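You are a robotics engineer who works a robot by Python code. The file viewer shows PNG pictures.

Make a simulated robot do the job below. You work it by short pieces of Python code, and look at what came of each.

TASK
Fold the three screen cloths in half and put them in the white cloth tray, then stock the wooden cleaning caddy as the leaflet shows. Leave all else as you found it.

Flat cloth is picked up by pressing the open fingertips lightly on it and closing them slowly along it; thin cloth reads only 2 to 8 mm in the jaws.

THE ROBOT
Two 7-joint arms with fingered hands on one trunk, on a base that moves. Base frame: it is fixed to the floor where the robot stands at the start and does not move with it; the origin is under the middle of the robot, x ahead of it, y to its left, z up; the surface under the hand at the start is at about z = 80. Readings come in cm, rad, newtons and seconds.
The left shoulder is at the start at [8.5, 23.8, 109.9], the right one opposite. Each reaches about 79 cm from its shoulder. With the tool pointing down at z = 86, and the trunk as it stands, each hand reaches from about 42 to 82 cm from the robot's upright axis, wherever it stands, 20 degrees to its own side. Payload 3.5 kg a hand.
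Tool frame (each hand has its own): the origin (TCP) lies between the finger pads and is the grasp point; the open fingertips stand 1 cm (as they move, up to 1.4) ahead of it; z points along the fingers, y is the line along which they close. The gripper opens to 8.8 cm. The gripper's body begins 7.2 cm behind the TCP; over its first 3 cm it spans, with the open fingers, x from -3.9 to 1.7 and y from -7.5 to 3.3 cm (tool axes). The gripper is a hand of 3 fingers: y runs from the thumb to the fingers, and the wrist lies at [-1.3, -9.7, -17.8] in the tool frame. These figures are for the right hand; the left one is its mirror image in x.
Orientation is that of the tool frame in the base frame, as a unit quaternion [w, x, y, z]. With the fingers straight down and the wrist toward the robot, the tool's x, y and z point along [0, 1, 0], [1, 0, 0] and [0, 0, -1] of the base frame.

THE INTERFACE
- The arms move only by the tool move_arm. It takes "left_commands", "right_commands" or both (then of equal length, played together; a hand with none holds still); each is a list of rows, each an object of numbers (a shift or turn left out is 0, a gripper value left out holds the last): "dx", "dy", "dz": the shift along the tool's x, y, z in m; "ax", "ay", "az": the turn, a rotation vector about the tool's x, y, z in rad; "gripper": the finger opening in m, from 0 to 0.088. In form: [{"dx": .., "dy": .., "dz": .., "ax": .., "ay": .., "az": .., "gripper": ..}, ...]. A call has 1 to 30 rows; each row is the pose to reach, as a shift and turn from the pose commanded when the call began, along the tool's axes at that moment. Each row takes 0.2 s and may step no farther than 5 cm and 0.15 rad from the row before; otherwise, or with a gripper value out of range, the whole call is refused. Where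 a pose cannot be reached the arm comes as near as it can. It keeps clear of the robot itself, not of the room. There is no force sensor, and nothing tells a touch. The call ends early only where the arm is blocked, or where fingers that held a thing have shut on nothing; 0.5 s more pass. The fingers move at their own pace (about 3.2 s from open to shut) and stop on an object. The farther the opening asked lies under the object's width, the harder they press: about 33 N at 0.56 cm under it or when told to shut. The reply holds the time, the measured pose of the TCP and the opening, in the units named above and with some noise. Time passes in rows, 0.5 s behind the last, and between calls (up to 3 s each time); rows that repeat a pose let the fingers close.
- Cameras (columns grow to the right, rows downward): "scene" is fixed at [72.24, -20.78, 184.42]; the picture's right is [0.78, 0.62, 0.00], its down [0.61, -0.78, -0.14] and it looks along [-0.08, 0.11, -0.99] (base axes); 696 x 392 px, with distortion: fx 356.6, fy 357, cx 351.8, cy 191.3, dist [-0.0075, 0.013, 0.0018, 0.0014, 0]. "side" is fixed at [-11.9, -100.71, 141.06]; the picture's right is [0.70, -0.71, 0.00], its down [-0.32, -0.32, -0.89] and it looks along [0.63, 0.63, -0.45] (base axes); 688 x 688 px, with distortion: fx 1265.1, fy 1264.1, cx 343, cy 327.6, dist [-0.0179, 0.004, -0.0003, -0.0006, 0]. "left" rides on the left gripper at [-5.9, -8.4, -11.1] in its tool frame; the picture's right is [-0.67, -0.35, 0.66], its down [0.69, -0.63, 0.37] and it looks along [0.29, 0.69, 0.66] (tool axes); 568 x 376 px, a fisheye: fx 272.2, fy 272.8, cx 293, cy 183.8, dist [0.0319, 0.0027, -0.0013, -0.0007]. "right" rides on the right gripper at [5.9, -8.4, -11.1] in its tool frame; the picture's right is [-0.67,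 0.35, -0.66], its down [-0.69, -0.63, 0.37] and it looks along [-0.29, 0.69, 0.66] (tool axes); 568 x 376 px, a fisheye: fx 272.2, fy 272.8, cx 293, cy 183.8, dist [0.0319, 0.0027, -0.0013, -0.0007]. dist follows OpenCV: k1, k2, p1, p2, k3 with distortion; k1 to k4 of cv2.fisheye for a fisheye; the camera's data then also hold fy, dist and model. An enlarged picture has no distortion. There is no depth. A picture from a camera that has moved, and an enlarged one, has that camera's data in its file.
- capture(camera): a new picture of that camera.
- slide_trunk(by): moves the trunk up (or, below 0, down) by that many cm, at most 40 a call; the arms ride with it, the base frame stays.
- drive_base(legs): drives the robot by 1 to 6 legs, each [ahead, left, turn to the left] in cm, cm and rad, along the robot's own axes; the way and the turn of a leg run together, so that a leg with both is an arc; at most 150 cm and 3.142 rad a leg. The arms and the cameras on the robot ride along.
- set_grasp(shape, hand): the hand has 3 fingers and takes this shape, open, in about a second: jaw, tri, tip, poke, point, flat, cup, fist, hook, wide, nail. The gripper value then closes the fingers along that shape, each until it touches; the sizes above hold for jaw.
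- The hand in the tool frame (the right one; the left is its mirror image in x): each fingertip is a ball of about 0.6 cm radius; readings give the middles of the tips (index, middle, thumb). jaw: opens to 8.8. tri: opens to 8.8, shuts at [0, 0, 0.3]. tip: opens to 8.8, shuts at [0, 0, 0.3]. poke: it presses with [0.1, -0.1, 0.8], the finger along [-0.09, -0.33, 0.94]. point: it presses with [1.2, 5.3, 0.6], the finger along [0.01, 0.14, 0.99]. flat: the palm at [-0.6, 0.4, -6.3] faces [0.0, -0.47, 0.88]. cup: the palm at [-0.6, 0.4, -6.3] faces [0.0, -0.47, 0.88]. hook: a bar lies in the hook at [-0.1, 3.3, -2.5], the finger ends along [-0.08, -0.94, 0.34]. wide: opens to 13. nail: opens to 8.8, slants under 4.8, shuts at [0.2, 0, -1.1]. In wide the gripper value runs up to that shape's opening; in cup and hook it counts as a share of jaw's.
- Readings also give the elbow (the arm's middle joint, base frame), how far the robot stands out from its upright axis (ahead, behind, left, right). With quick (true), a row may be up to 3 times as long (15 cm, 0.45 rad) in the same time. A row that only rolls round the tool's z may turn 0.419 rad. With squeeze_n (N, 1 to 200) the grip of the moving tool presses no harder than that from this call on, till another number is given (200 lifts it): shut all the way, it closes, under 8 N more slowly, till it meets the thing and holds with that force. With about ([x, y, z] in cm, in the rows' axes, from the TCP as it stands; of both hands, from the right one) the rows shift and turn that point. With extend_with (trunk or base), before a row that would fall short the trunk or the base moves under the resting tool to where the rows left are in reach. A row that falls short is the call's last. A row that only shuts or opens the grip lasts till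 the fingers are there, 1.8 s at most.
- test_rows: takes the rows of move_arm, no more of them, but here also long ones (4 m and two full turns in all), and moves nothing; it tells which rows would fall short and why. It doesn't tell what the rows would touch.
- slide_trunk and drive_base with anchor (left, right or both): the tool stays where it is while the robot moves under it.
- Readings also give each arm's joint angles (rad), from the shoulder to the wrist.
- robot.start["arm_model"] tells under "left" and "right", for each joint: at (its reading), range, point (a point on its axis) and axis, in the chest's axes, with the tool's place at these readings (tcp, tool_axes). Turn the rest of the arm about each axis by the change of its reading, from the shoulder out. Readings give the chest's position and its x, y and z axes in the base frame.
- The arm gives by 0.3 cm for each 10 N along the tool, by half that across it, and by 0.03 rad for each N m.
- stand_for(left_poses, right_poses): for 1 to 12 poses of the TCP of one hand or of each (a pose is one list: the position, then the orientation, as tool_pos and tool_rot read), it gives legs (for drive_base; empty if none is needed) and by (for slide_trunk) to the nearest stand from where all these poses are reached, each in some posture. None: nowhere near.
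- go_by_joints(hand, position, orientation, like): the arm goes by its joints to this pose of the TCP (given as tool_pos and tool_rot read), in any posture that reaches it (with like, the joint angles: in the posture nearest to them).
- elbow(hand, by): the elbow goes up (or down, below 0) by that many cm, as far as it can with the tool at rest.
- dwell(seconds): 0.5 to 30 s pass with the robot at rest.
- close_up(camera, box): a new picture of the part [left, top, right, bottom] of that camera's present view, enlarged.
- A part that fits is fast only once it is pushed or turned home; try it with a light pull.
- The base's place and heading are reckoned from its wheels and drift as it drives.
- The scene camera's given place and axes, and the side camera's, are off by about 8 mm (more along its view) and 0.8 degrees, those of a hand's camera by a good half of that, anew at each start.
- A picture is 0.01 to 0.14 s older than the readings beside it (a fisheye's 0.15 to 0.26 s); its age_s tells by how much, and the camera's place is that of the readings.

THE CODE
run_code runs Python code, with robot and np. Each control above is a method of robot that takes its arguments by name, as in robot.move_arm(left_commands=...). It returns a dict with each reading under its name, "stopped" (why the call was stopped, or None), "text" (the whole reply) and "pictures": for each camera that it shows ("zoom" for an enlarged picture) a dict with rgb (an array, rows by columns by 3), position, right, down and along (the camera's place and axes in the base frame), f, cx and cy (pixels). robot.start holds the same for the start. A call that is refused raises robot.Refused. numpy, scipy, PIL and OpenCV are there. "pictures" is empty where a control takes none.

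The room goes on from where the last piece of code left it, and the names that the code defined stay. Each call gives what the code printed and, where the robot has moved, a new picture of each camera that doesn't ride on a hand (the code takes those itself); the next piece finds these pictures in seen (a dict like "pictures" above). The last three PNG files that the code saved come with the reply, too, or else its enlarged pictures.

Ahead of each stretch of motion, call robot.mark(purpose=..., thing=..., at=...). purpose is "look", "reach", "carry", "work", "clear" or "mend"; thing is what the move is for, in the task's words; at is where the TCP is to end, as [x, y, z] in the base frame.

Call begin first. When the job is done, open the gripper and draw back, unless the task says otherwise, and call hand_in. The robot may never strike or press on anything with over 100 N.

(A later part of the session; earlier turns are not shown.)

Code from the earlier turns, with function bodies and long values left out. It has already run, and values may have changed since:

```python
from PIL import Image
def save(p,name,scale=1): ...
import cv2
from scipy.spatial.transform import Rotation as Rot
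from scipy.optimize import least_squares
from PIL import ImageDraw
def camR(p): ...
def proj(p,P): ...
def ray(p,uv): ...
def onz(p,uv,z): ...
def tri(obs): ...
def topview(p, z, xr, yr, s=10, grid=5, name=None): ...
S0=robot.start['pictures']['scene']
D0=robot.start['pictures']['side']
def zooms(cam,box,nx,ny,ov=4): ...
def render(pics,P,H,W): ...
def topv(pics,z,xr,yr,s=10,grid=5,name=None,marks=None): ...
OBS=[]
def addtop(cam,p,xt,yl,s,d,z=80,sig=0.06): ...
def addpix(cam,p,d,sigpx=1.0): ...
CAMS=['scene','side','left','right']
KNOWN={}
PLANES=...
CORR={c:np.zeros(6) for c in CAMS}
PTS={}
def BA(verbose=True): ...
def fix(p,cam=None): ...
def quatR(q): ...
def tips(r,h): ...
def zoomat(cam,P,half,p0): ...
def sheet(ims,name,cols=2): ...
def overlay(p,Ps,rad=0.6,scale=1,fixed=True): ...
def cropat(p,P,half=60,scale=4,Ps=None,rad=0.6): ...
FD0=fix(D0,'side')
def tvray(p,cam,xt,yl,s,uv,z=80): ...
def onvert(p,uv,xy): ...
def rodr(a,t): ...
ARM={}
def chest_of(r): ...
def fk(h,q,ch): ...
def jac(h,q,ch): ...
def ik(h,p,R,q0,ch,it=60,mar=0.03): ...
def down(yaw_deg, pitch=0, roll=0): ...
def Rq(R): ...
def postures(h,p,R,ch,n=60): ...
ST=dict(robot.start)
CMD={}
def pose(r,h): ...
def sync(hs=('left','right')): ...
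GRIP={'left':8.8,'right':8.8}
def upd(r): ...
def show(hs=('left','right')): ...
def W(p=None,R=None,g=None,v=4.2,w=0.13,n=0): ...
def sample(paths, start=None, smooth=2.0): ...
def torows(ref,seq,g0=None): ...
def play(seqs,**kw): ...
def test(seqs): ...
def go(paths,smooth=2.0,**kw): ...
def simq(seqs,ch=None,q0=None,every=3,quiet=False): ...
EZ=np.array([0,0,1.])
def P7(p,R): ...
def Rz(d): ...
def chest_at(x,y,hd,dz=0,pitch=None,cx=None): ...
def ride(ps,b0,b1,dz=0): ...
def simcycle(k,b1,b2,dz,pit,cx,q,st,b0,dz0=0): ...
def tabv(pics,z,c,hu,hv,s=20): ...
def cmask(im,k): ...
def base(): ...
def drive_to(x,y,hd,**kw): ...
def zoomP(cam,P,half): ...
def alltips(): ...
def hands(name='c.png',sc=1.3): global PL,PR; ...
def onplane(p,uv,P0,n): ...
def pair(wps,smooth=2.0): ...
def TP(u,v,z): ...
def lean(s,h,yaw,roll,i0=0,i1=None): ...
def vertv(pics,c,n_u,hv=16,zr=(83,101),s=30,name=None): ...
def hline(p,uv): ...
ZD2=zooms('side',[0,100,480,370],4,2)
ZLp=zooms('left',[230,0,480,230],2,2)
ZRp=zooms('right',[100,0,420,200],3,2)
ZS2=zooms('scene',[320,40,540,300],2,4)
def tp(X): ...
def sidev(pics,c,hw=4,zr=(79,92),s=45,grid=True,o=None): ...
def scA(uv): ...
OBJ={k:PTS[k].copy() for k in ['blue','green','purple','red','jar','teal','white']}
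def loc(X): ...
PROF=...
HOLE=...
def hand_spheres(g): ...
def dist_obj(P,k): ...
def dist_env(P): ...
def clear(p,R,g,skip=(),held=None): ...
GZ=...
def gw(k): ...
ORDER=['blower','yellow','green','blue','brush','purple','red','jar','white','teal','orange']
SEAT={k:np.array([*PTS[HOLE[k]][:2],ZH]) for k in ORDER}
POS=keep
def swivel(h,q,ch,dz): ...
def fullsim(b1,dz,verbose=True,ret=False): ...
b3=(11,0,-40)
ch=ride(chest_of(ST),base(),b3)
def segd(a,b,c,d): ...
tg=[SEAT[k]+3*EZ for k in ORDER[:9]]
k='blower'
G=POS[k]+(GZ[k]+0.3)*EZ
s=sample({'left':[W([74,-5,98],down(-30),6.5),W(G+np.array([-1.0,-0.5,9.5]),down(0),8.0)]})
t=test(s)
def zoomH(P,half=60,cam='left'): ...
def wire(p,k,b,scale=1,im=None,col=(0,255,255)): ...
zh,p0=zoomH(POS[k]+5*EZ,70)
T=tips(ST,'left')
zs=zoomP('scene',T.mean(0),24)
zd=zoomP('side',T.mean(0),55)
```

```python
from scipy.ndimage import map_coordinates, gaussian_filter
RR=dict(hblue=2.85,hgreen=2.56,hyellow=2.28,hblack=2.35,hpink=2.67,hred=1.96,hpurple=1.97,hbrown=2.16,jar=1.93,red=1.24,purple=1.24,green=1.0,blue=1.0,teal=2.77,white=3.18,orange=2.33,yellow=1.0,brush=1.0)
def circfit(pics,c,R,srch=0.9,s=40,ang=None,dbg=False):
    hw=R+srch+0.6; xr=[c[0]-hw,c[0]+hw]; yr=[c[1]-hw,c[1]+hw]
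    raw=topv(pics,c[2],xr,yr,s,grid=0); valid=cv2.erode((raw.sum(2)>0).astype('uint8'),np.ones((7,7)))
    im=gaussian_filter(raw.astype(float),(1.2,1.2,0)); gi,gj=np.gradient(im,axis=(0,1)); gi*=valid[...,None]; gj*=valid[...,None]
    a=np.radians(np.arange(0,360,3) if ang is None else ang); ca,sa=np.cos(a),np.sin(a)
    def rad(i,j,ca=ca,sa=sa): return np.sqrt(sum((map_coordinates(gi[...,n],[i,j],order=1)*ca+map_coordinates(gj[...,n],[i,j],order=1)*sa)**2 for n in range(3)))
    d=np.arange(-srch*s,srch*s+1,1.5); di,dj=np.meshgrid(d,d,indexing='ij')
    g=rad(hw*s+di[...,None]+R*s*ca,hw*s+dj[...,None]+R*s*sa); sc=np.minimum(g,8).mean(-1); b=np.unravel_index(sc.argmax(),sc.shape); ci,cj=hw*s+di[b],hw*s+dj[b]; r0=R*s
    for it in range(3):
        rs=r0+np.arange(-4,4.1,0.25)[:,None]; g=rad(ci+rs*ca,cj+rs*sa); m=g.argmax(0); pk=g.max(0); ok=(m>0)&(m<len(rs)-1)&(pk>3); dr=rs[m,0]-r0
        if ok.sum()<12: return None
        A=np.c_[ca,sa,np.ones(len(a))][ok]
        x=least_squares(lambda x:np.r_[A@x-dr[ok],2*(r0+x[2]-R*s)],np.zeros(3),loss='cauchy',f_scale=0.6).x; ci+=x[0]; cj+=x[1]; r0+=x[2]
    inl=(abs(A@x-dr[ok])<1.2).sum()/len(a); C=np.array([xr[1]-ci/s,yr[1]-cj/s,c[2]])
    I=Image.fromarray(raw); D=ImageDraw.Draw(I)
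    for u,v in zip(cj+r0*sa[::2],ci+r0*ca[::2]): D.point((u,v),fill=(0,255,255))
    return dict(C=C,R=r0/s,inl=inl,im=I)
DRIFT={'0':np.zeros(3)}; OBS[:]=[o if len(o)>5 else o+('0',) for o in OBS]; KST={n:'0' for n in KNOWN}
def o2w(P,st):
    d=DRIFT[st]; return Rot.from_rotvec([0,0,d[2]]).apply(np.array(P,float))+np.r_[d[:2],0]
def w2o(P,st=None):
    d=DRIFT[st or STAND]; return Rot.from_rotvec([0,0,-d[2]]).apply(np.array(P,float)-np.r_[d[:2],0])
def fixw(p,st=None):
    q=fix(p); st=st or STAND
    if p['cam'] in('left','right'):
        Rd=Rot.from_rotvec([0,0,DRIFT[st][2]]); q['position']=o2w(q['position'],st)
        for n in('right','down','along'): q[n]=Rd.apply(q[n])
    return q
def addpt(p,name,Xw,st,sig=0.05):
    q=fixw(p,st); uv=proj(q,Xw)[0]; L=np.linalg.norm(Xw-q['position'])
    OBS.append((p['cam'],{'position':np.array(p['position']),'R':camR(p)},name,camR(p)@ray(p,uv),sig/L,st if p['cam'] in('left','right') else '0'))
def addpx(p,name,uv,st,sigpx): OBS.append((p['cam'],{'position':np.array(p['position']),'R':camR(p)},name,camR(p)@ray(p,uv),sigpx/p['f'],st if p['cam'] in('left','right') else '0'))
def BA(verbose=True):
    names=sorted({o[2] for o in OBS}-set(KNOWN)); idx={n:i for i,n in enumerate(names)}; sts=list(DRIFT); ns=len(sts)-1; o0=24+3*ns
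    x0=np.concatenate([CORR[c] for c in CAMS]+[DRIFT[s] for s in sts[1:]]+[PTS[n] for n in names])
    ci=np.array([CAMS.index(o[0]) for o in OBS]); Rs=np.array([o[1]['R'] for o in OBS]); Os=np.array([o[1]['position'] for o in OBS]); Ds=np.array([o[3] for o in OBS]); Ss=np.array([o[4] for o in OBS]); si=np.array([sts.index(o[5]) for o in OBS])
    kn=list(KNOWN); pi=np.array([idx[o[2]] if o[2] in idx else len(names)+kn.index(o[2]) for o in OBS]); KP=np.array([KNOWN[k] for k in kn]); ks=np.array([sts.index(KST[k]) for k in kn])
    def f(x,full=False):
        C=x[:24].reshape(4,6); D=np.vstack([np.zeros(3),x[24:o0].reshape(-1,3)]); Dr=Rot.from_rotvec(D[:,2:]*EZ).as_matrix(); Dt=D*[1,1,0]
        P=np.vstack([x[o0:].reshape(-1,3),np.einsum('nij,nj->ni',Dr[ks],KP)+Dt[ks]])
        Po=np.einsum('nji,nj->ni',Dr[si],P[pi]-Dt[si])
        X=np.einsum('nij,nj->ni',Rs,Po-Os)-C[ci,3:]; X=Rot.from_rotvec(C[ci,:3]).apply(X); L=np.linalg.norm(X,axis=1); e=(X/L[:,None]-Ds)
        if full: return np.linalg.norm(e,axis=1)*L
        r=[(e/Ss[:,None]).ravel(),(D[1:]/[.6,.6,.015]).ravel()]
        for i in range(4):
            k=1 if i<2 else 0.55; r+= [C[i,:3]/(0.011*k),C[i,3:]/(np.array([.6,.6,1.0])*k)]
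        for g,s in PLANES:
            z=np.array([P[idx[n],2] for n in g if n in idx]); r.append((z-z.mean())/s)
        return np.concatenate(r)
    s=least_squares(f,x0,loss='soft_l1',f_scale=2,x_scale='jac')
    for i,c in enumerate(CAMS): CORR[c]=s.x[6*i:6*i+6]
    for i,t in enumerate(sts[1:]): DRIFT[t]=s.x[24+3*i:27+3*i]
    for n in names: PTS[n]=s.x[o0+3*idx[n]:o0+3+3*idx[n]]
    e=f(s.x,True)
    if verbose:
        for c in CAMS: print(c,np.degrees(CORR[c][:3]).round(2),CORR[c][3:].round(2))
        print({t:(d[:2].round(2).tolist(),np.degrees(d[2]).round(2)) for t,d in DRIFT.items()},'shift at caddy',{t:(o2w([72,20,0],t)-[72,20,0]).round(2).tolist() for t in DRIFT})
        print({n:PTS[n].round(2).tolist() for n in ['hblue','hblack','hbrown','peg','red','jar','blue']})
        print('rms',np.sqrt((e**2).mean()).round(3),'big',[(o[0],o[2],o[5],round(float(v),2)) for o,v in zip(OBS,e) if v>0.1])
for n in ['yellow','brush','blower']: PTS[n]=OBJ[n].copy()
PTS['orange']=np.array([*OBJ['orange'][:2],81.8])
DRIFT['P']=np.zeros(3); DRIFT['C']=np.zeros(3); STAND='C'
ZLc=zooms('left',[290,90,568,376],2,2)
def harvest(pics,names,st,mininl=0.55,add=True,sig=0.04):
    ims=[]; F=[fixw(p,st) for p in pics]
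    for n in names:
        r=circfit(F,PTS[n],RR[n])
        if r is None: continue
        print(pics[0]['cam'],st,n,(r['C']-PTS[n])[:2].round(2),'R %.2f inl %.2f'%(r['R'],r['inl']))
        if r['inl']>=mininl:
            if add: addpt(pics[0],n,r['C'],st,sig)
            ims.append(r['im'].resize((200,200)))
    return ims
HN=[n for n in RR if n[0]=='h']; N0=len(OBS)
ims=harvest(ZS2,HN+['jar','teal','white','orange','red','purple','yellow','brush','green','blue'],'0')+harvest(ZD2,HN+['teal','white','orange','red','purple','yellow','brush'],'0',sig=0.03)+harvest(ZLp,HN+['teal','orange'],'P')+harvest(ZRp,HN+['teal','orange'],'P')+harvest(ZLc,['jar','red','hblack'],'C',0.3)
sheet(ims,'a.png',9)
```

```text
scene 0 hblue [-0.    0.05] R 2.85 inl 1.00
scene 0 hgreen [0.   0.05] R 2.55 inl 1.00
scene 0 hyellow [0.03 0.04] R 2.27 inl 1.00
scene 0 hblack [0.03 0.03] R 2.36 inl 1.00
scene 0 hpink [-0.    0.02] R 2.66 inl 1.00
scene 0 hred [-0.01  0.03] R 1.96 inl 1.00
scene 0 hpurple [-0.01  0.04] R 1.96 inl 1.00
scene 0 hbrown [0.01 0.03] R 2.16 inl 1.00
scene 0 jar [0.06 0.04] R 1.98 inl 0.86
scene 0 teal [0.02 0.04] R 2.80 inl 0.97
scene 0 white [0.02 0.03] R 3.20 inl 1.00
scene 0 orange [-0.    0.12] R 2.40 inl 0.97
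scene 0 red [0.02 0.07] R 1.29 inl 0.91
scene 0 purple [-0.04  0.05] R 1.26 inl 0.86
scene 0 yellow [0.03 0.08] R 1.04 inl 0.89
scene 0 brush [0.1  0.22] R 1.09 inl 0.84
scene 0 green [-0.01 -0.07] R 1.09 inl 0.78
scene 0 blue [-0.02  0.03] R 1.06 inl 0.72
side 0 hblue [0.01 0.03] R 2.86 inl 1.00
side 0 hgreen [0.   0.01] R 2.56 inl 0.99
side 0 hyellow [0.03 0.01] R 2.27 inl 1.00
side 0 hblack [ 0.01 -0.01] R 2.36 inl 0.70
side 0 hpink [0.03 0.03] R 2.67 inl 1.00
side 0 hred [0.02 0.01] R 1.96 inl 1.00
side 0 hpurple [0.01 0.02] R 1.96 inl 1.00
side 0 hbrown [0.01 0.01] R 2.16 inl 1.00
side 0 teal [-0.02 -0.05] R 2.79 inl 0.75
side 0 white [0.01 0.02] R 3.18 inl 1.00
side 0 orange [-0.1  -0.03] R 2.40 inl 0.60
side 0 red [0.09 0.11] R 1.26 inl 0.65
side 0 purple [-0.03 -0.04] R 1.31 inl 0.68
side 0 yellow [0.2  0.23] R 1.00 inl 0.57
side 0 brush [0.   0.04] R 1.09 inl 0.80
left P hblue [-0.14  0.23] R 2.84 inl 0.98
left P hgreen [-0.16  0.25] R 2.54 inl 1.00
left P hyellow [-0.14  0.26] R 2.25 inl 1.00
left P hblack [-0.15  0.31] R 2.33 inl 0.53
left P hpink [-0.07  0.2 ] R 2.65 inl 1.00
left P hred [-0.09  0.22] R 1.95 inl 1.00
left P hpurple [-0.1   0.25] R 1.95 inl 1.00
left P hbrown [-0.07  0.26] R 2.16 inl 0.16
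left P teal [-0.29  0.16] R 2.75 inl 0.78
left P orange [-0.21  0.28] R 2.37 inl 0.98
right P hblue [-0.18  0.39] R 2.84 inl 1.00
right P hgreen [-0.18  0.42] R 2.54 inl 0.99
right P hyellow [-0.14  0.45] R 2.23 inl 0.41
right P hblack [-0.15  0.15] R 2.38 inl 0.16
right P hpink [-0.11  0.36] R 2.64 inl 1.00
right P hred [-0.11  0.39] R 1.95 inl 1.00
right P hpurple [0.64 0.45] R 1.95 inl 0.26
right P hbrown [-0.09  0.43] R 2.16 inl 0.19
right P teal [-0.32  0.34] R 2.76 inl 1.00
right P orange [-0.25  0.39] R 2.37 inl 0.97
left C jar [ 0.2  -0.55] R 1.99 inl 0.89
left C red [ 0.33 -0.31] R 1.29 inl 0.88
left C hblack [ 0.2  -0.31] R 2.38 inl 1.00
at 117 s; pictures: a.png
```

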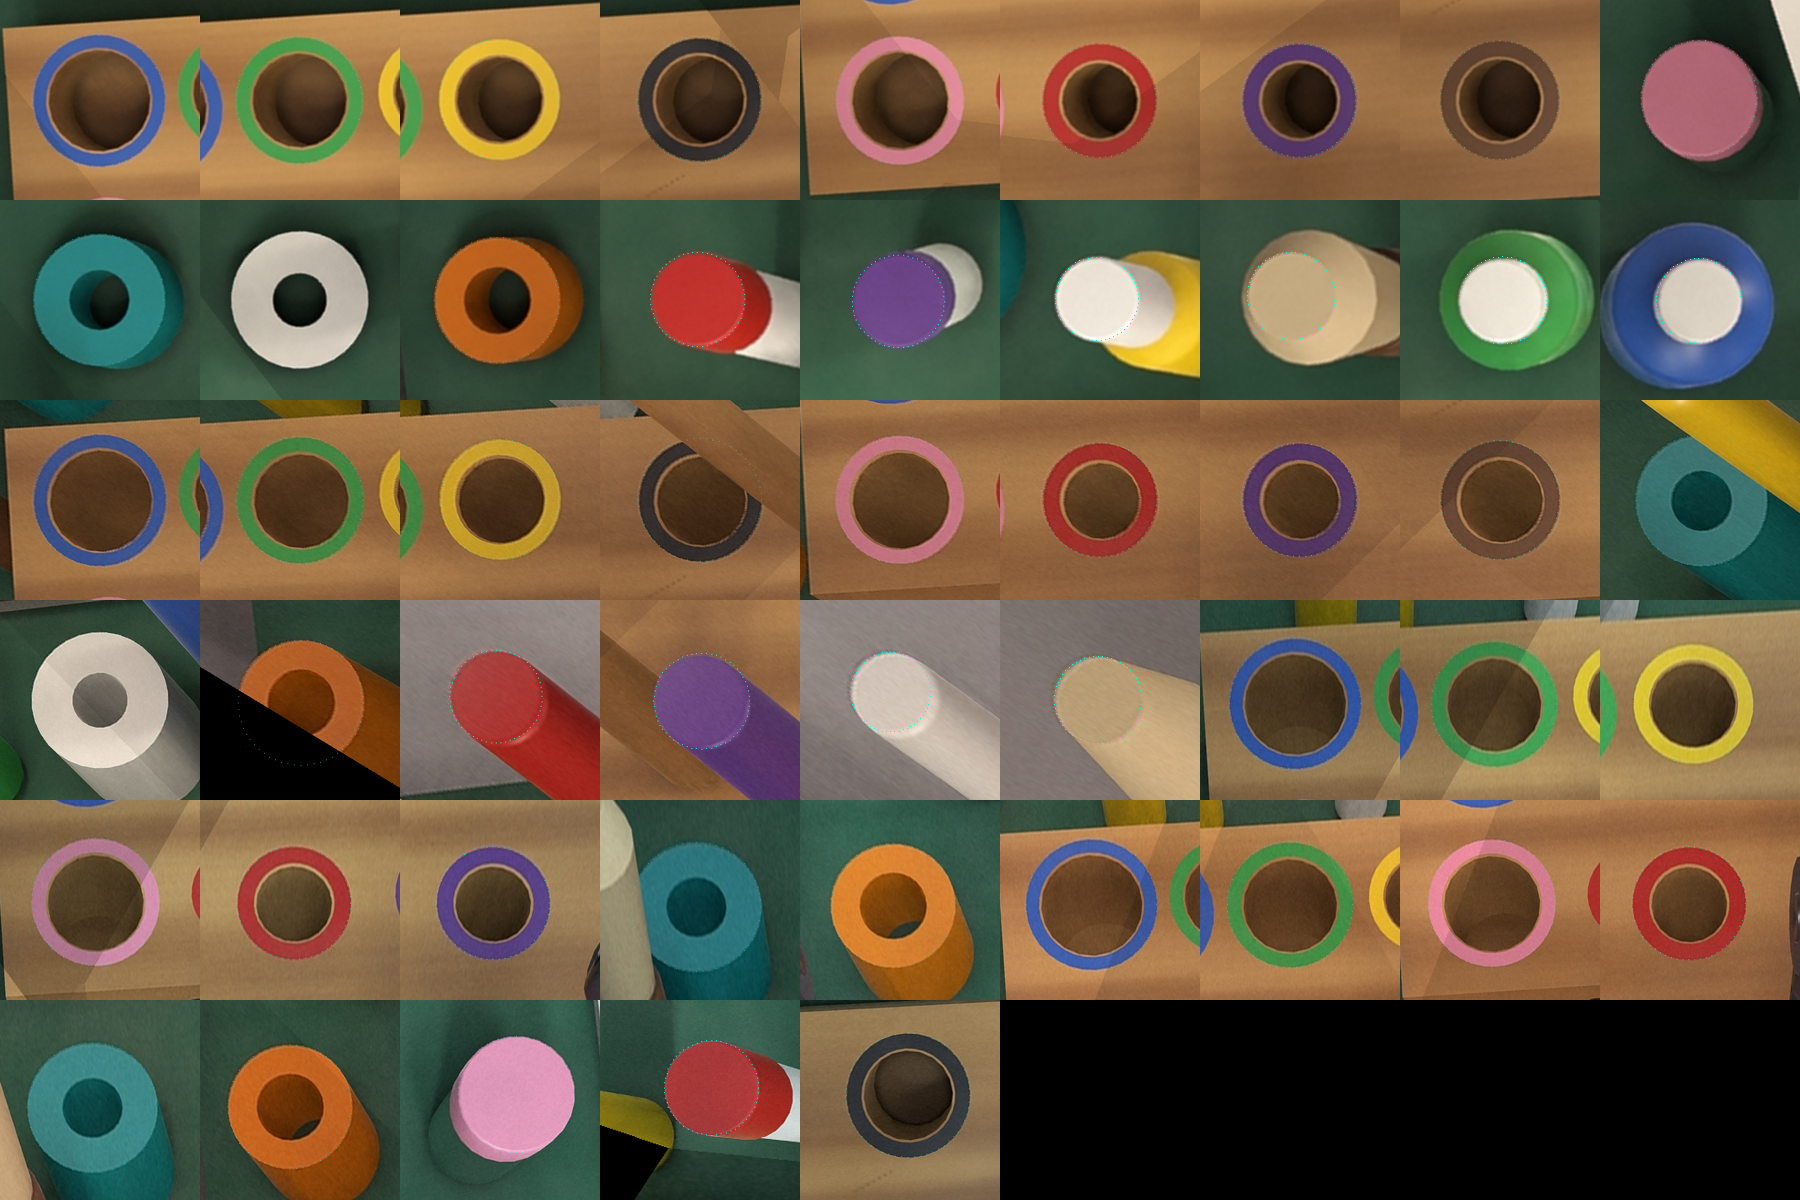

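```python
addpx(zs,'blower',(313,201),'0',1.5); addpx(zh,'blower',(244/1.5,297/1.5),'C',1.0)
D0['cam']='side'; S0['cam']='scene'; addpx(D0,'blower',(260,121),'0',0.7)
BA()
def wirew(p,k,b,scale=1,im=None,col=(0,255,255)):
    return wire(p,k,w2o(b) if p['cam'] in('left','right') else b,scale,im,col)
for n in ['blue','green','purple','red','jar','teal','white','yellow','brush','blower','orange']: POS[n][:2]=PTS[n][:2]
POS['peg'][:2]=PTS['peg'][:2]
for n in ORDER: SEAT[n][:2]=PTS[HOLE[n]][:2]
print({n:PTS[n].round(2).tolist() for n in ORDER})
wirew(zh,k,POS[k],1.2).save('a.png'); overlay(zs,o2w(T,'C'),scale=2).save('b.png')
```

```text
scene [-1.02 -0.07 -0.28] [-0.08 -0.36  0.72]
side [ 0.1   0.09 -0.11] [ 0.31  0.43 -0.42]
left [-0.31 -0.27  0.2 ] [-0.33 -0.24 -0.9 ]
right [-0.03 -0.24  0.08] [0.57 0.21 0.96]
{'0': ([0.0, 0.0], np.float64(0.0)), 'P': ([0.08, -0.14], np.float64(-0.06)), 'C': ([0.08, -0.2], np.float64(0.42))} shift at caddy {'0': [0.0, 0.0, 0.0], 'P': [0.1, -0.22, 0.0], 'C': [-0.06, 0.33, 0.0]}
{'hblue': [73.65, 30.64, 82.92], 'hblack': [74.78, 12.66, 82.91], 'hbrown': [67.88, 12.21, 82.91], 'peg': [71.64, 4.64, 88.88], 'red': [82.92, 21.58, 87.85], 'jar': [90.23, 0.09, 84.15], 'blue': [75.09, -27.01, 90.12]}
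rms 0.047 big [('left', 'cNR', '0', 0.11), ('right', 'cNR', '0', 0.16), ('side', 'R0i', '0', 0.12), ('left', 'L0i', '0', 0.11), ('left', 'L0m', '0', 0.13), ('left', 'L0t', '0', 0.12), ('right', 'R0t', '0', 0.18), ('scene', 'L0i', '0', 0.24), ('scene', 'L0t', '0', 0.11), ('scene', 'R0i', '0', 0.16)]
{'blower': [90.76, 15.85, 91.17], 'yellow': [82.03, 29.35, 88.69], 'green': [71.4, -12.57, 89.44], 'blue': [75.09, -27.01, 90.12], 'brush': [75.49, 40.07, 87.81], 'purple': [65.87, -4.7, 87.85], 'red': [82.92, 21.58, 87.85], 'jar': [90.23, 0.09, 84.15], 'white': [72.98, -19.9, 81.56], 'teal': [84.27, 38.6, 81.58], 'orange': [67.76, 43.07, 81.62]}
at 117 s; pictures: a.png, b.png
```

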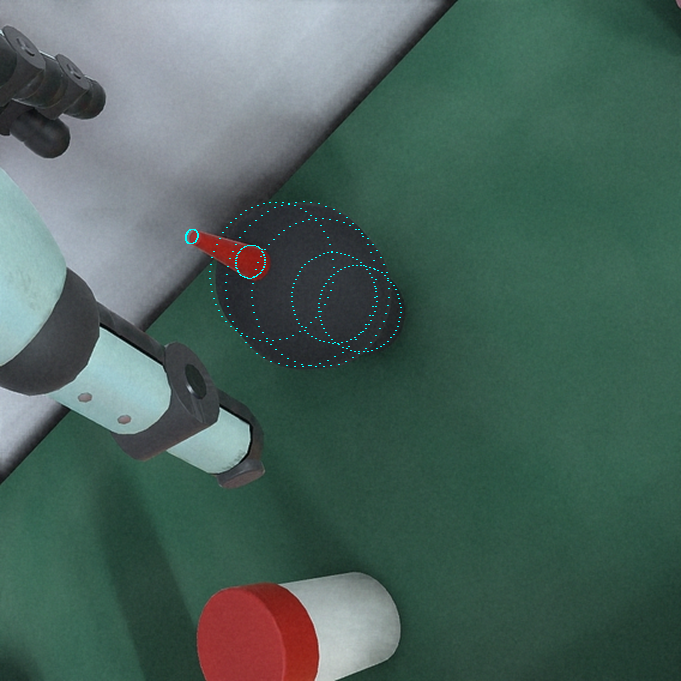

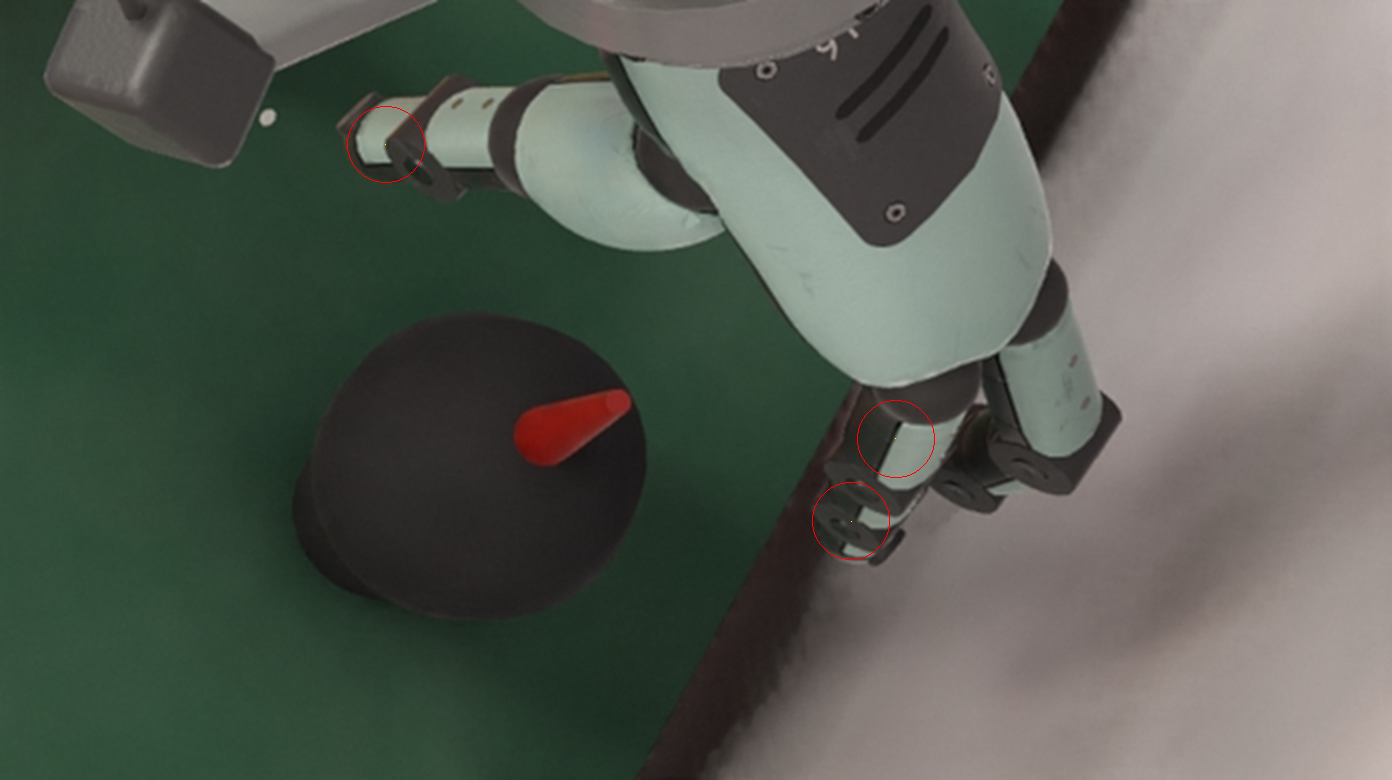

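```python
ZT=80.22; ZC=82.91; ZH=80.91
for n in ORDER: POS[n][2]=ZT; SEAT[n][2]=ZH
POS['peg'][2]=ZC; SEAT['white'][2]=ZC; SEAT['teal'][2]=ZC+1.34; SEAT['orange'][2]=ZC+2.7
def gpose(k,b,y):
    R=down(y); return w2o(b+(GZ[k]+0.28)*EZ)-R@np.array([0.12,0.06,0]),R
def L(wps,smooth=1.5,**kw): return go({'left':wps},smooth=smooth,**kw)
def shut(k,n=10):
    r=upd(robot.move_arm(left_commands=[{'gripper':0.0}]*2,squeeze_n=n)); GRIP['left']=0.; print('gap',ST['left_finger_gap'],'want',round(gw(k),2),ST['left_fingertips'],ST['stopped'])
G,Rg=gpose(k,POS[k],0)
L([W(G+6*EZ,Rg,7.6,v=2.5),W(G,g=7.0,v=2)]); show(['left'])
zh,p0=zoomH(w2o(POS[k])+4*EZ,80); T=tips(ST,'left'); zs=zoomP('scene',T.mean(0),22)
sheet([wirew(zh,k,POS[k]),wirew(zs,k,POS[k],1,overlay(zs,o2w(T,'C')))],'a.png')
```

```text
left [90.7  15.31 85.49] err [-0.03  0.04 -0.01] [-0.1  0.2  0.2] yaw 0.2 gap 6.98 elb [52.7, 20.9, 98.7] q [0.49, 0.68, 0.5, 1.16, 0.66, -1.42, 0.6]
t 118.4 base [11.61, 0.04, -0.702] chest [11.76, -0.07, 118.61] pitch -0.1024 stopped None
at 118 s; pictures: scene, side, a.png
```

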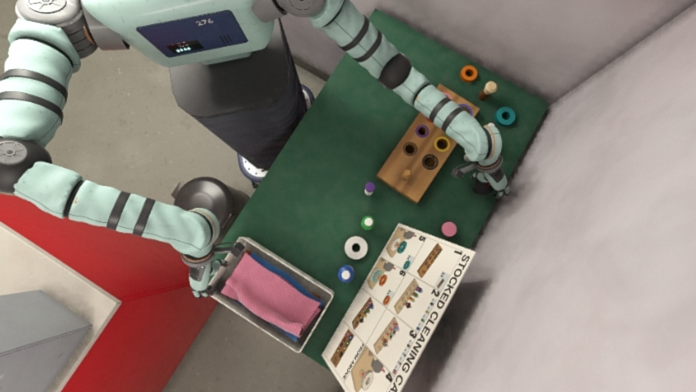

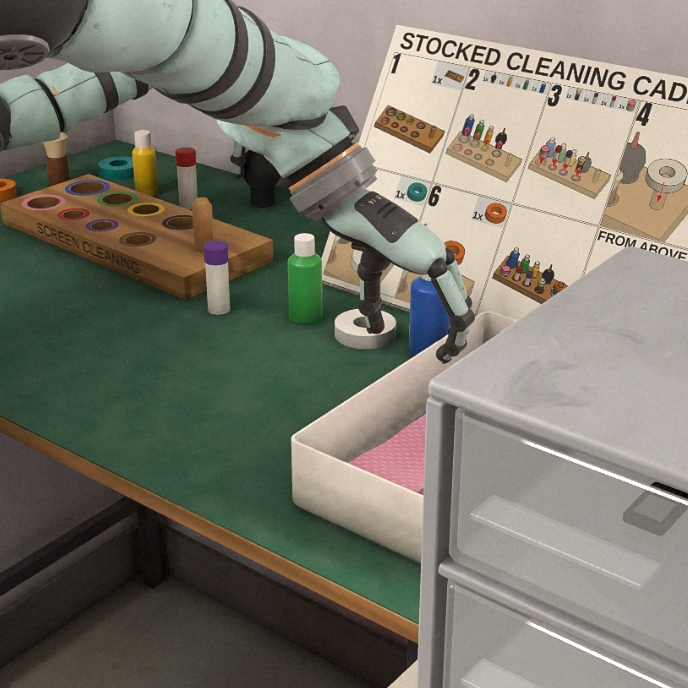

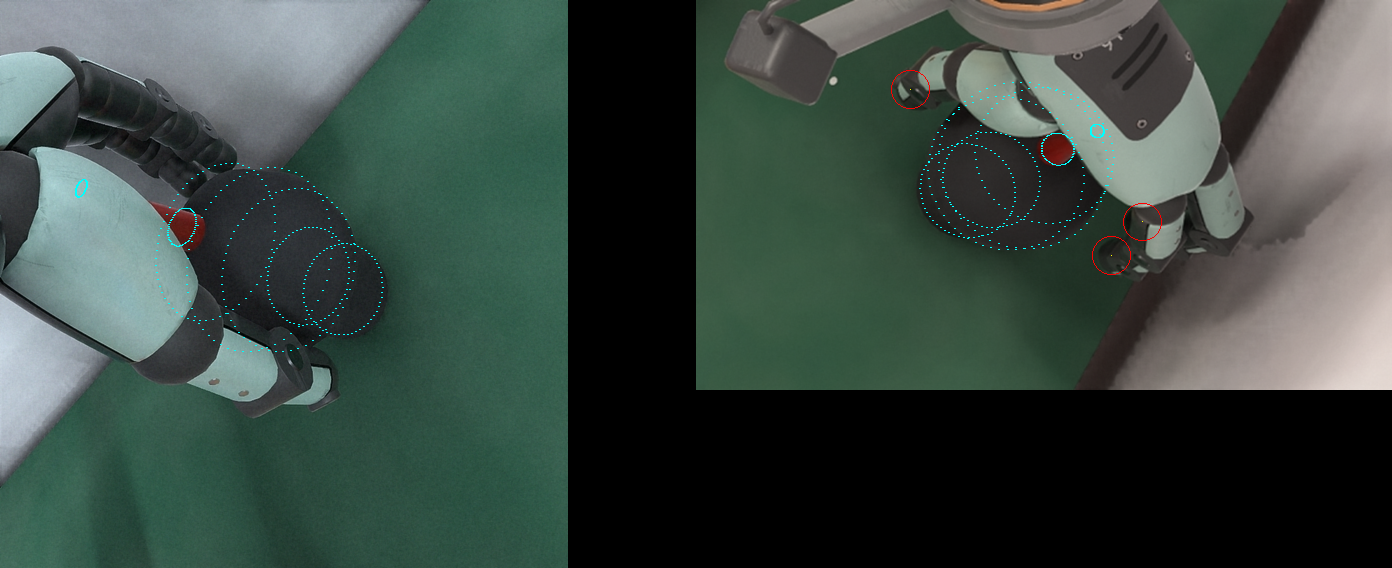

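```python
shut(k); show(['left'])
zh,p0=zoomH(w2o(POS[k])+3*EZ,70); T=tips(ST,'left'); zs=zoomP('scene',T.mean(0),20); zd=zoomP('side',POS[k]+3*EZ,57)
sheet([wirew(zh,k,POS[k]),wirew(zs,k,POS[k],1,overlay(zs,o2w(T,'C'))),wirew(zd,k,POS[k])],'a.png',3)
```

```text
gap 4.48 want 5.36 [[-0.54, 2.91, 0.25], [0.95, 2.85, 0.18], [0.05, -2.9, 0.22]] None
left [90.7  15.3  85.52] err [-0.03  0.03  0.02] [-0.1  0.2  0.2] yaw 0.2 gap 4.48 elb [52.7, 20.9, 98.7] q [0.49, 0.68, 0.5, 1.16, 0.66, -1.43, 0.6]
t 120.5 base [11.61, 0.04, -0.702] chest [11.76, -0.07, 118.61] pitch -0.1024 stopped None
at 121 s; pictures: scene, side
```

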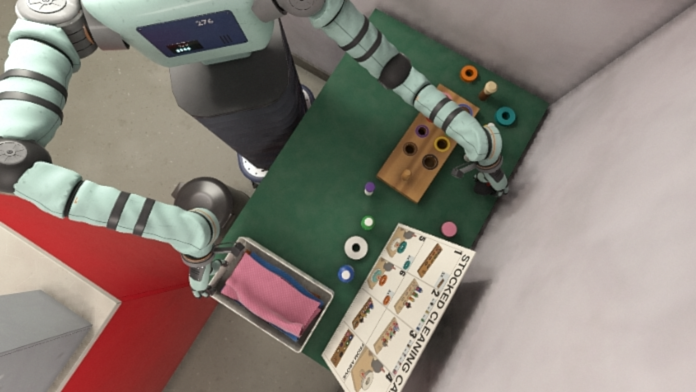

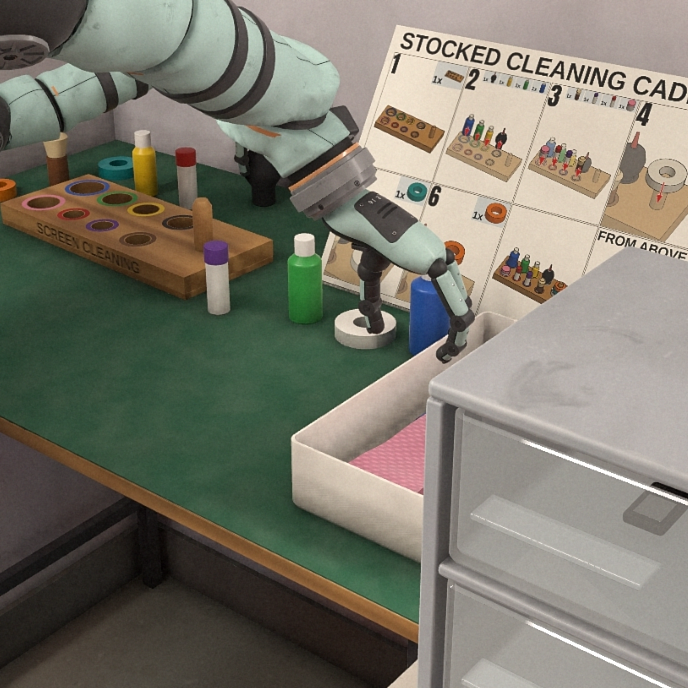

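View /workdir/runs/start0/a.png

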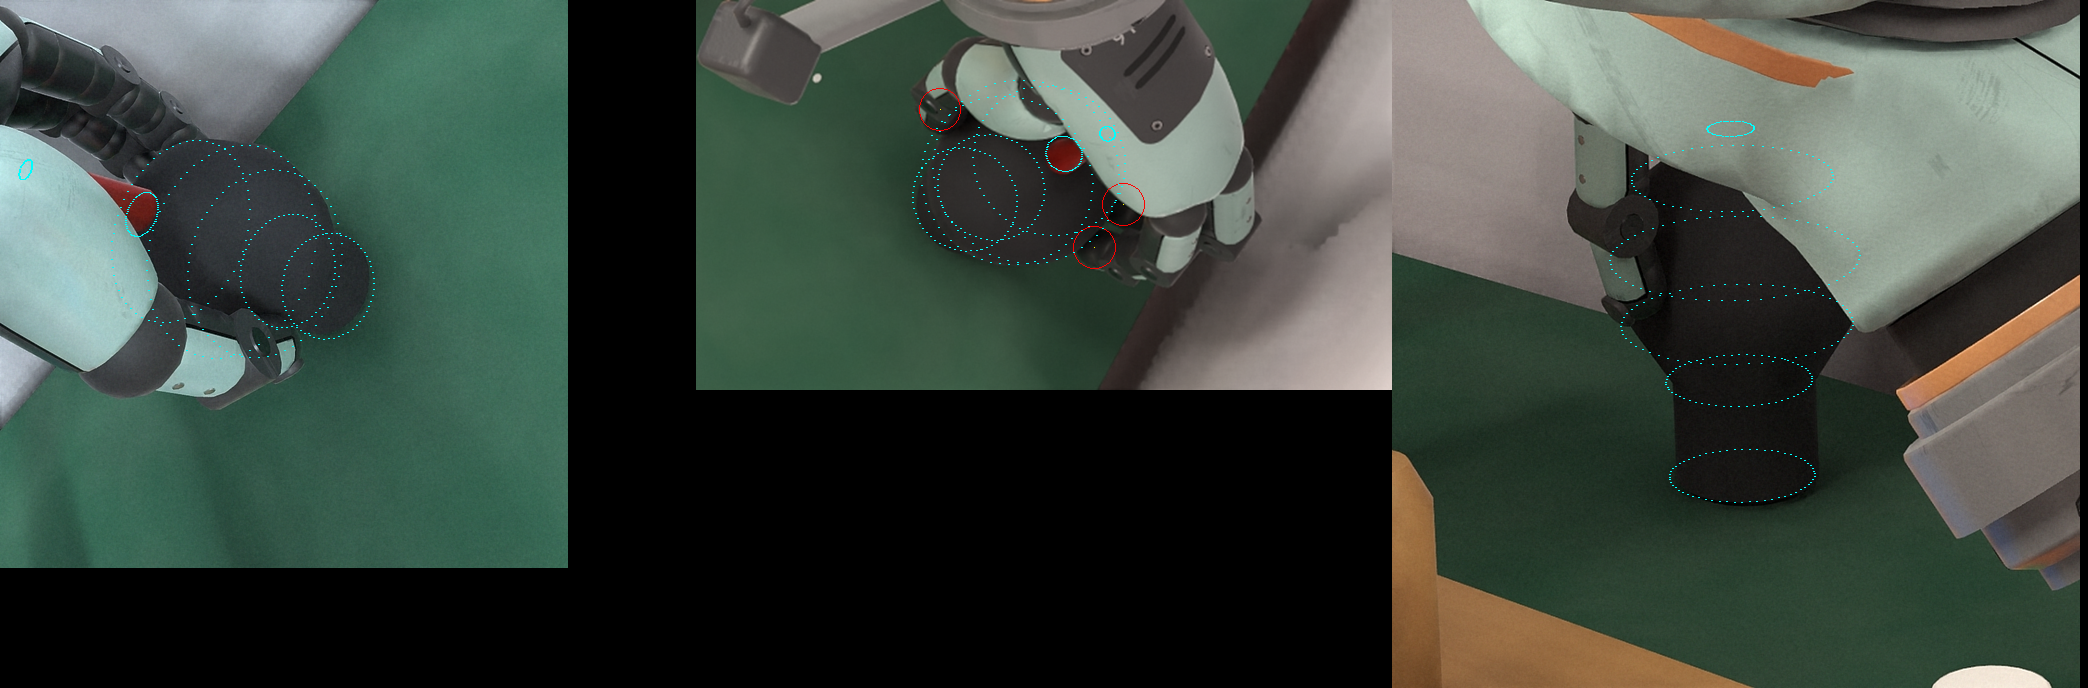

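```python
HELD={}
def grabbed(k):
    p,R=pose(ST,'left'); HELD['k']=k; HELD['off']=R.T@(w2o(POS[k])-p); HELD['ax']=R.T@EZ; print('off',HELD['off'].round(2))
def hpose(b,y):
    R=down(y); return w2o(b)-R@HELD['off'],R
def bottom():
    p,R=pose(ST,'left'); return o2w(p+R@HELD['off'],STAND)
def lateral(p,c,r,z0,z1,s=80,srch=0.7):
    o=p['position']; d=np.r_[np.array(c[:2])-o[:2],0]; D=np.linalg.norm(d); d/=D; rt=np.array([d[1],-d[0],0]); re=r/np.sqrt(1-(r/D)**2); hw=r+1.3
    xs=np.arange(-hw,hw,1/s); zs_=np.linspace(z1,z0,30); rr,zz_=np.meshgrid(xs,zs_)
    im=render([p],np.array([c[0],c[1],0])+rr.reshape(-1,1)*rt+zz_.reshape(-1,1)*EZ,*rr.shape).astype(float)
    g=np.linalg.norm(np.gradient(gaussian_filter(im,(0,1.5,0)),axis=1),axis=2); g=np.median(g,0)
    ds=np.arange(-srch,srch,0.005); sc=np.sqrt(np.interp(ds-re,xs,g)*np.interp(ds+re,xs,g)); d0=ds[sc.argmax()]
    e=[]
    for sg in(-1,1):
        m=abs(xs-(d0+sg*re))<0.1; e.append(xs[m][g[m].argmax()])
    return rt,(e[0]+e[1])/2,(e[1]-e[0])/2/re*r,sc.max(),re
def check(k,r=None,zo=(0.35,1.5),name='a.png',ring=True,c=None,use=(1,1,1)):
    b=bottom(); H=PTS[HOLE[k]].copy() if c is None else c; r=r or PROF[k][0][1]; ims=[]; A=[]; Y=[]; global LASTP; LASTP={}
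    for n,cam in enumerate(('left','side','scene')):
        P=np.r_[H[:2],b[2]+0.3]
        p=zoomH(w2o(P),60)[0] if cam=='left' else zoomP(cam,P,57 if cam=='side' else 20); q=fixw(p); LASTP[cam]=p; c_=H
        if ring:
            f=circfit([q],H,RR[HOLE[k]],0.6)
            if f and f['inl']>0.3: c_=f['C']
            print(cam,'ring',(c_-H)[:2].round(2),'inl %.2f'%(f['inl'] if f else 0),end=' ')
        rt,dl,rm,sc,re=lateral(q,c_,r,b[2]+zo[0],b[2]+zo[1]); print(cam,'right dir',rt[:2].round(2),'offset %.2f r %.2f score %.1f'%(dl,rm,sc))
        if use[n] and abs(rm-r)<0.07: A.append(rt[:2]); Y.append(dl)
        hw=r+1.5; s=int(250/hw); im=sidev([q],c_,hw,(b[2]-(3.5 if cam!='side' else 2),b[2]+(3 if cam!='side' else 4.5)),s,grid=False); d=ImageDraw.Draw(im)
        for x,col in ((-re,'red'),(re,'red'),(dl-rm*re/r,'cyan'),(dl+rm*re/r,'cyan')):
            for y in range(0,im.height,12): d.line([((x+hw)*s,y+(6 if col=='red' else 0)),((x+hw)*s,y+(6 if col=='red' else 0)+2)],fill=col)
        ims.append(im)
    sheet(ims,name,3); est=None
    if len(A)>=2: est,res=np.linalg.lstsq(np.array(A),np.array(Y),rcond=None)[:2]; print('thing minus hole',est.round(2),'res',np.sqrt(res).round(2),'expected',(b-H)[:2].round(2),'bottom z %.2f'%b[2])
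    return est
grabbed(k)
Hv,Rh=hpose(SEAT[k]+2.5*EZ,0)
robot.mark(purpose='carry',thing='black blower to its hole in the caddy',at=[float(x) for x in Hv-2.5*EZ])
L([W(CMD['left'][0]+4.9*EZ,v=2.2),W(Hv+1.7*EZ,Rh,v=3.2),W(Hv,v=1.0)],smooth=1.8); show(['left'])
est=check(k)
```

```text
off [0.09 0.11 5.3 ]
left [74.63 12.23 88.7 ] err [-0.04  0.01 -0.01] [-0.1  0.1  0.2] yaw 0.2 gap 4.29 elb [41.8, 20.8, 90.9] q [0.2, 0.35, 0.57, 2.0, 0.77, -2.0, 0.93]
t 123.0 base [11.61, 0.04, -0.702] chest [11.69, -0.07, 118.61] pitch -0.102 stopped None
left ring [-0.08  0.01] inl 0.62 left right dir [ 0.58 -0.81] offset -0.08 r 1.58 score 3.1
side ring [-0.01 -0.02] inl 0.53 side right dir [ 0.8  -0.61] offset -0.27 r 1.62 score 5.7
scene ring [0.01 0.02] inl 0.58 scene right dir [ 1.   -0.09] offset 0.70 r 1.62 score 2.0
thing minus hole [0.66 0.82] res [0.38] expected [-0.05  0.01] bottom z 83.40
at 123 s; pictures: scene, side, a.png
```

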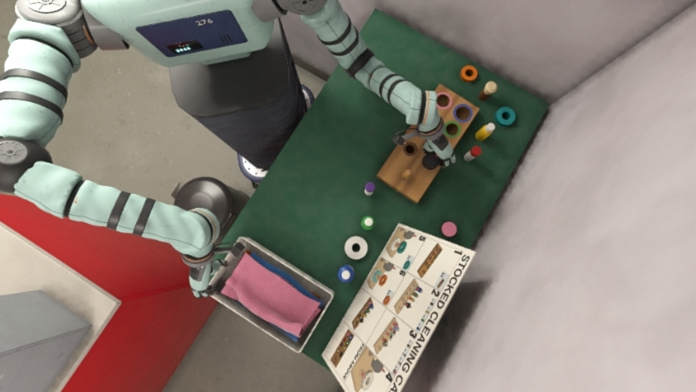

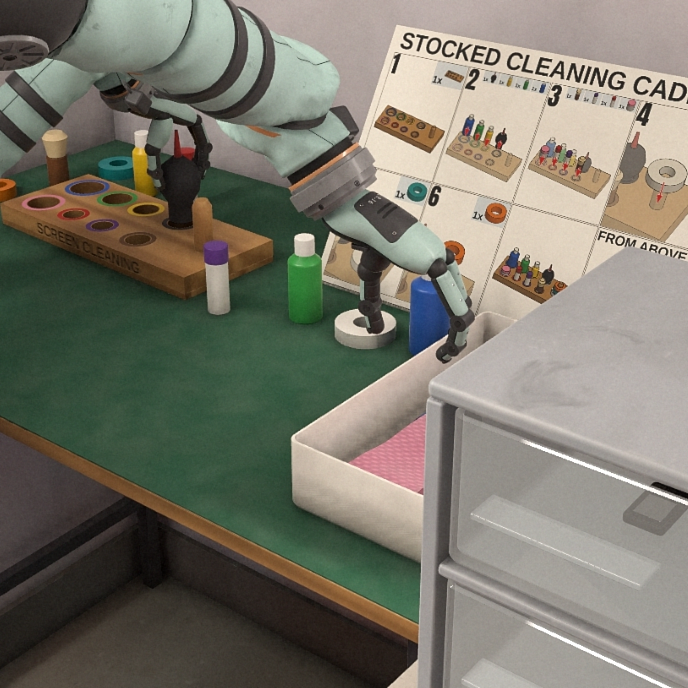

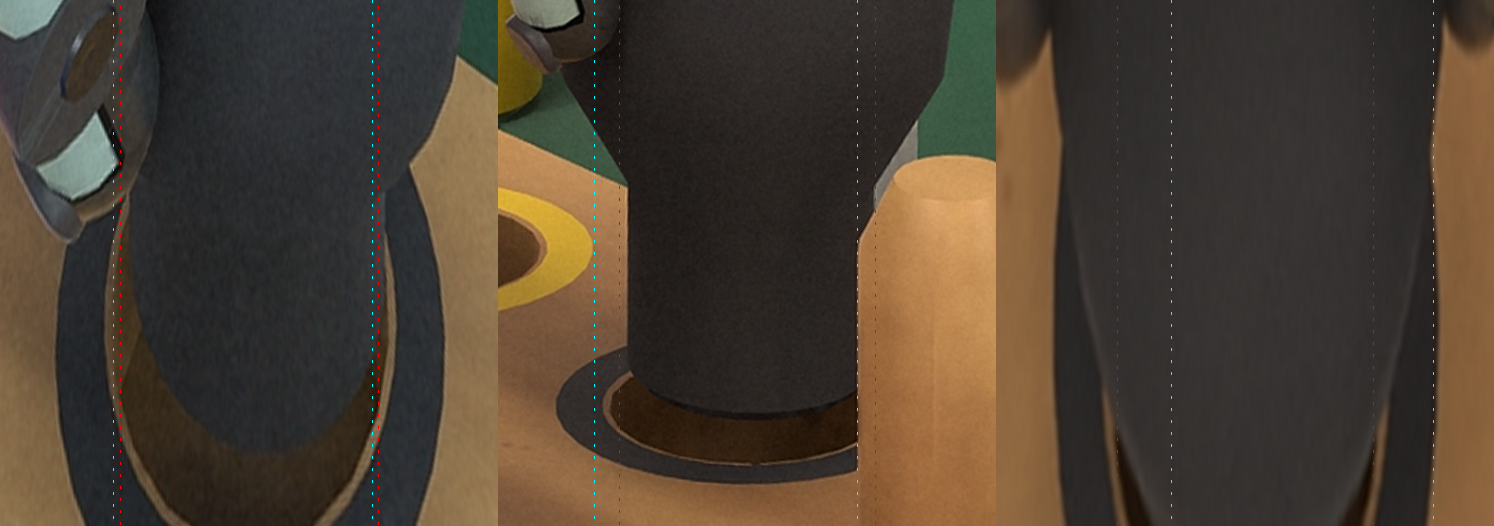

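```python
def insert(k,corr,d1=0.55,press=0.05):
    p=CMD['left'][0]+np.r_[corr,0]; zb=bottom()[2]; e0=(pose(ST,'left')[0]-CMD['left'][0])[2]
    L([W(p-0.2*EZ,n=1),W(p-(zb-ZC+d1)*EZ,v=0.45)],smooth=0.5); e=pose(ST,'left')[0]-CMD['left'][0]; print('mouth err',e.round(2),'gap',ST['left_finger_gap'])
    if e[2]-e0>0.09: print('CAUGHT'); return False
    L([W(p-(zb-SEAT[k][2]+press)*EZ,v=0.6)],smooth=0.8); show(['left']); return True
def look(k,name='a.png',b=None):
    b=SEAT[k] if b is None else b; P=b+4*EZ
    zh=zoomH(w2o(P),75)[0]; zd=zoomP('side',P,60); zs=zoomP('scene',P,22)
    sheet([wirew(zh,k,b),wirew(zd,k,b),wirew(zs,k,b)],name,3) if False else None
    ims=[wirew(zh,k,b),wirew(zd,k,b).resize((568,568)),wirew(zs,k,b)]; S=Image.new('RGB',(1832,568))
    for x,i in zip((0,568,1136),ims): S.paste(i,(x,0))
    S.save(name)
insert(k,[-0.03,0.12]); look(k)
```

```text
mouth err [-0.04  0.03 -0.06] gap 4.29
left [74.61 12.34 86.18] err [-0.03  0.    0.01] [-0.1  0.2  0.2] yaw 0.2 gap 4.32 elb [40.7, 21.6, 90.6] q [0.15, 0.34, 0.54, 1.96, 0.71, -1.88, 0.89]
t 125.2 base [11.61, 0.04, -0.702] chest [11.67, -0.08, 118.62] pitch -0.1019 stopped None
at 125 s; pictures: scene, side, a.png
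```

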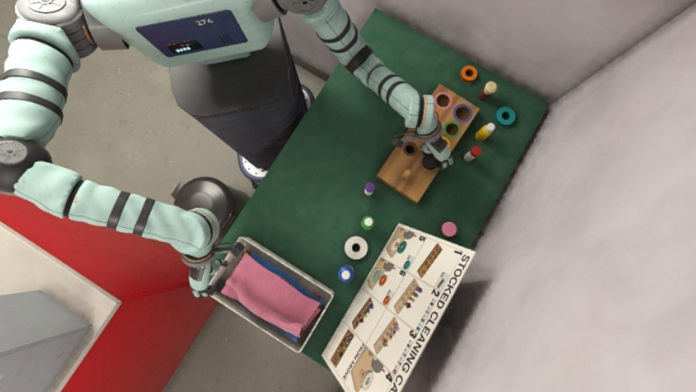

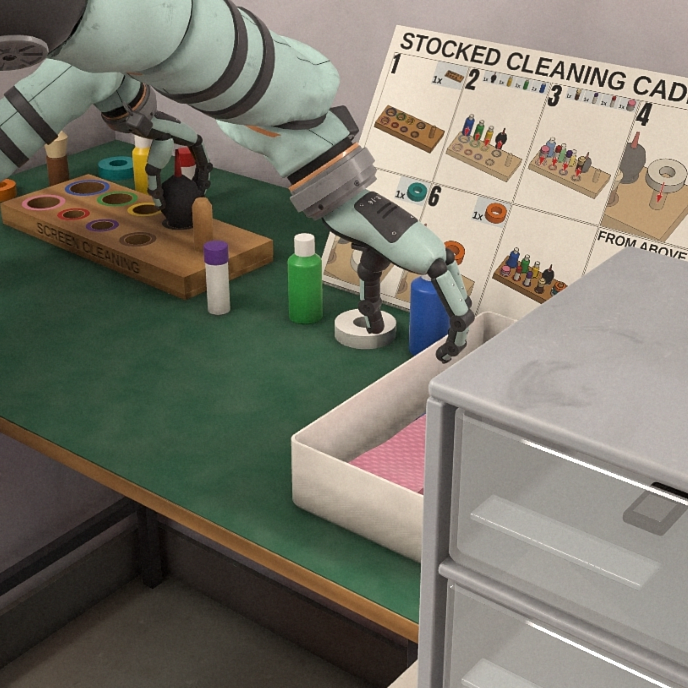

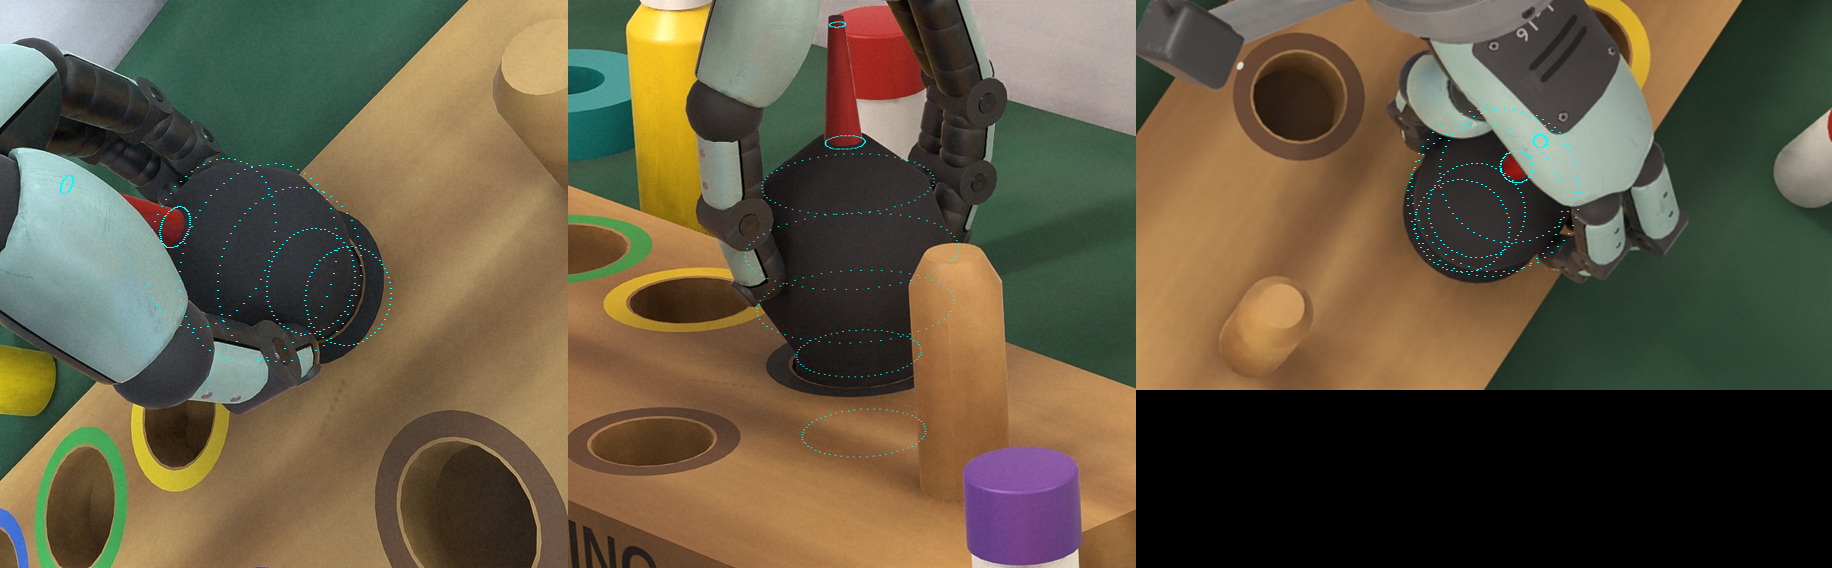

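```python
def worst(s,skip=(),held=None,i0=0,i1=None):
    out=[]
    for i,(p,R,g) in list(enumerate(s['left']))[i0:i1]:
        c=clear(o2w(p,STAND),R,g if held is None else gw(held[0]),skip,held)[0]; out.append((c,i))
    return sorted(out)[:3]
def release(k,extra=1.5):
    g=min(8.8,gw(k)+extra); r=upd(robot.move_arm(left_commands=[{'gripper':g/100}])); GRIP['left']=g; POS[k]=SEAT[k].copy(); HELD.clear(); print('released, gap',ST['left_finger_gap'],ST['stopped'])
def precheck(k,names=None,name='a.png'):
    P=w2o(POS[k])+PROF[k][-1][0]*EZ*0.7; zh,p0=zoomH(P,70); f=circfit([fixw(zh)],PTS[k],RR[k],0.6) if k in RR else None
    if f: print(k,'top seen at',(f['C']-PTS[k])[:2].round(2),'R %.2f inl %.2f'%(f['R'],f['inl']))
    sheet([wirew(zh,k,POS[k]),Image.fromarray(p0['rgb'])],name); return zh,f
robot.mark(purpose='clear',thing='black blower',at=[float(x) for x in CMD['left'][0]+5*EZ])
release(k,1.4); prev=k; k='yellow'; G,Rg=gpose(k,POS[k],0)
robot.mark(purpose='reach',thing='yellow bottle',at=[float(x) for x in G])
s=sample({'left':[W(CMD['left'][0]+6.8*EZ,v=2.8),W(G+4.8*EZ,Rg,4.4,v=3.8)]},smooth=1.6); print(worst(s))
play(s); show(['left']); zh,f=precheck(k); look(prev,'b.png')
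```

```text
released, gap 6.59 None
[((0.8, 'tip', 'blower'), 0), ((1.6, 'tip', 'blower'), 1), ((3.1, 'tip', 'blower'), 2)]
left [82.03 28.86 92.8 ] err [-0.07  0.03  0.  ] [-0.1  0.2  0.2] yaw 0.2 gap 4.26 elb [47.2, 28.2, 96.7] q [0.2, 0.69, 0.9, 1.6, 1.02, -1.86, 0.56]
t 128.8 base [11.61, 0.04, -0.702] chest [11.71, -0.02, 118.6] pitch -0.102 stopped None
yellow top seen at [0.03 0.21] R 1.05 inl 0.88
at 129 s; pictures: scene, side, a.png, b.png
```

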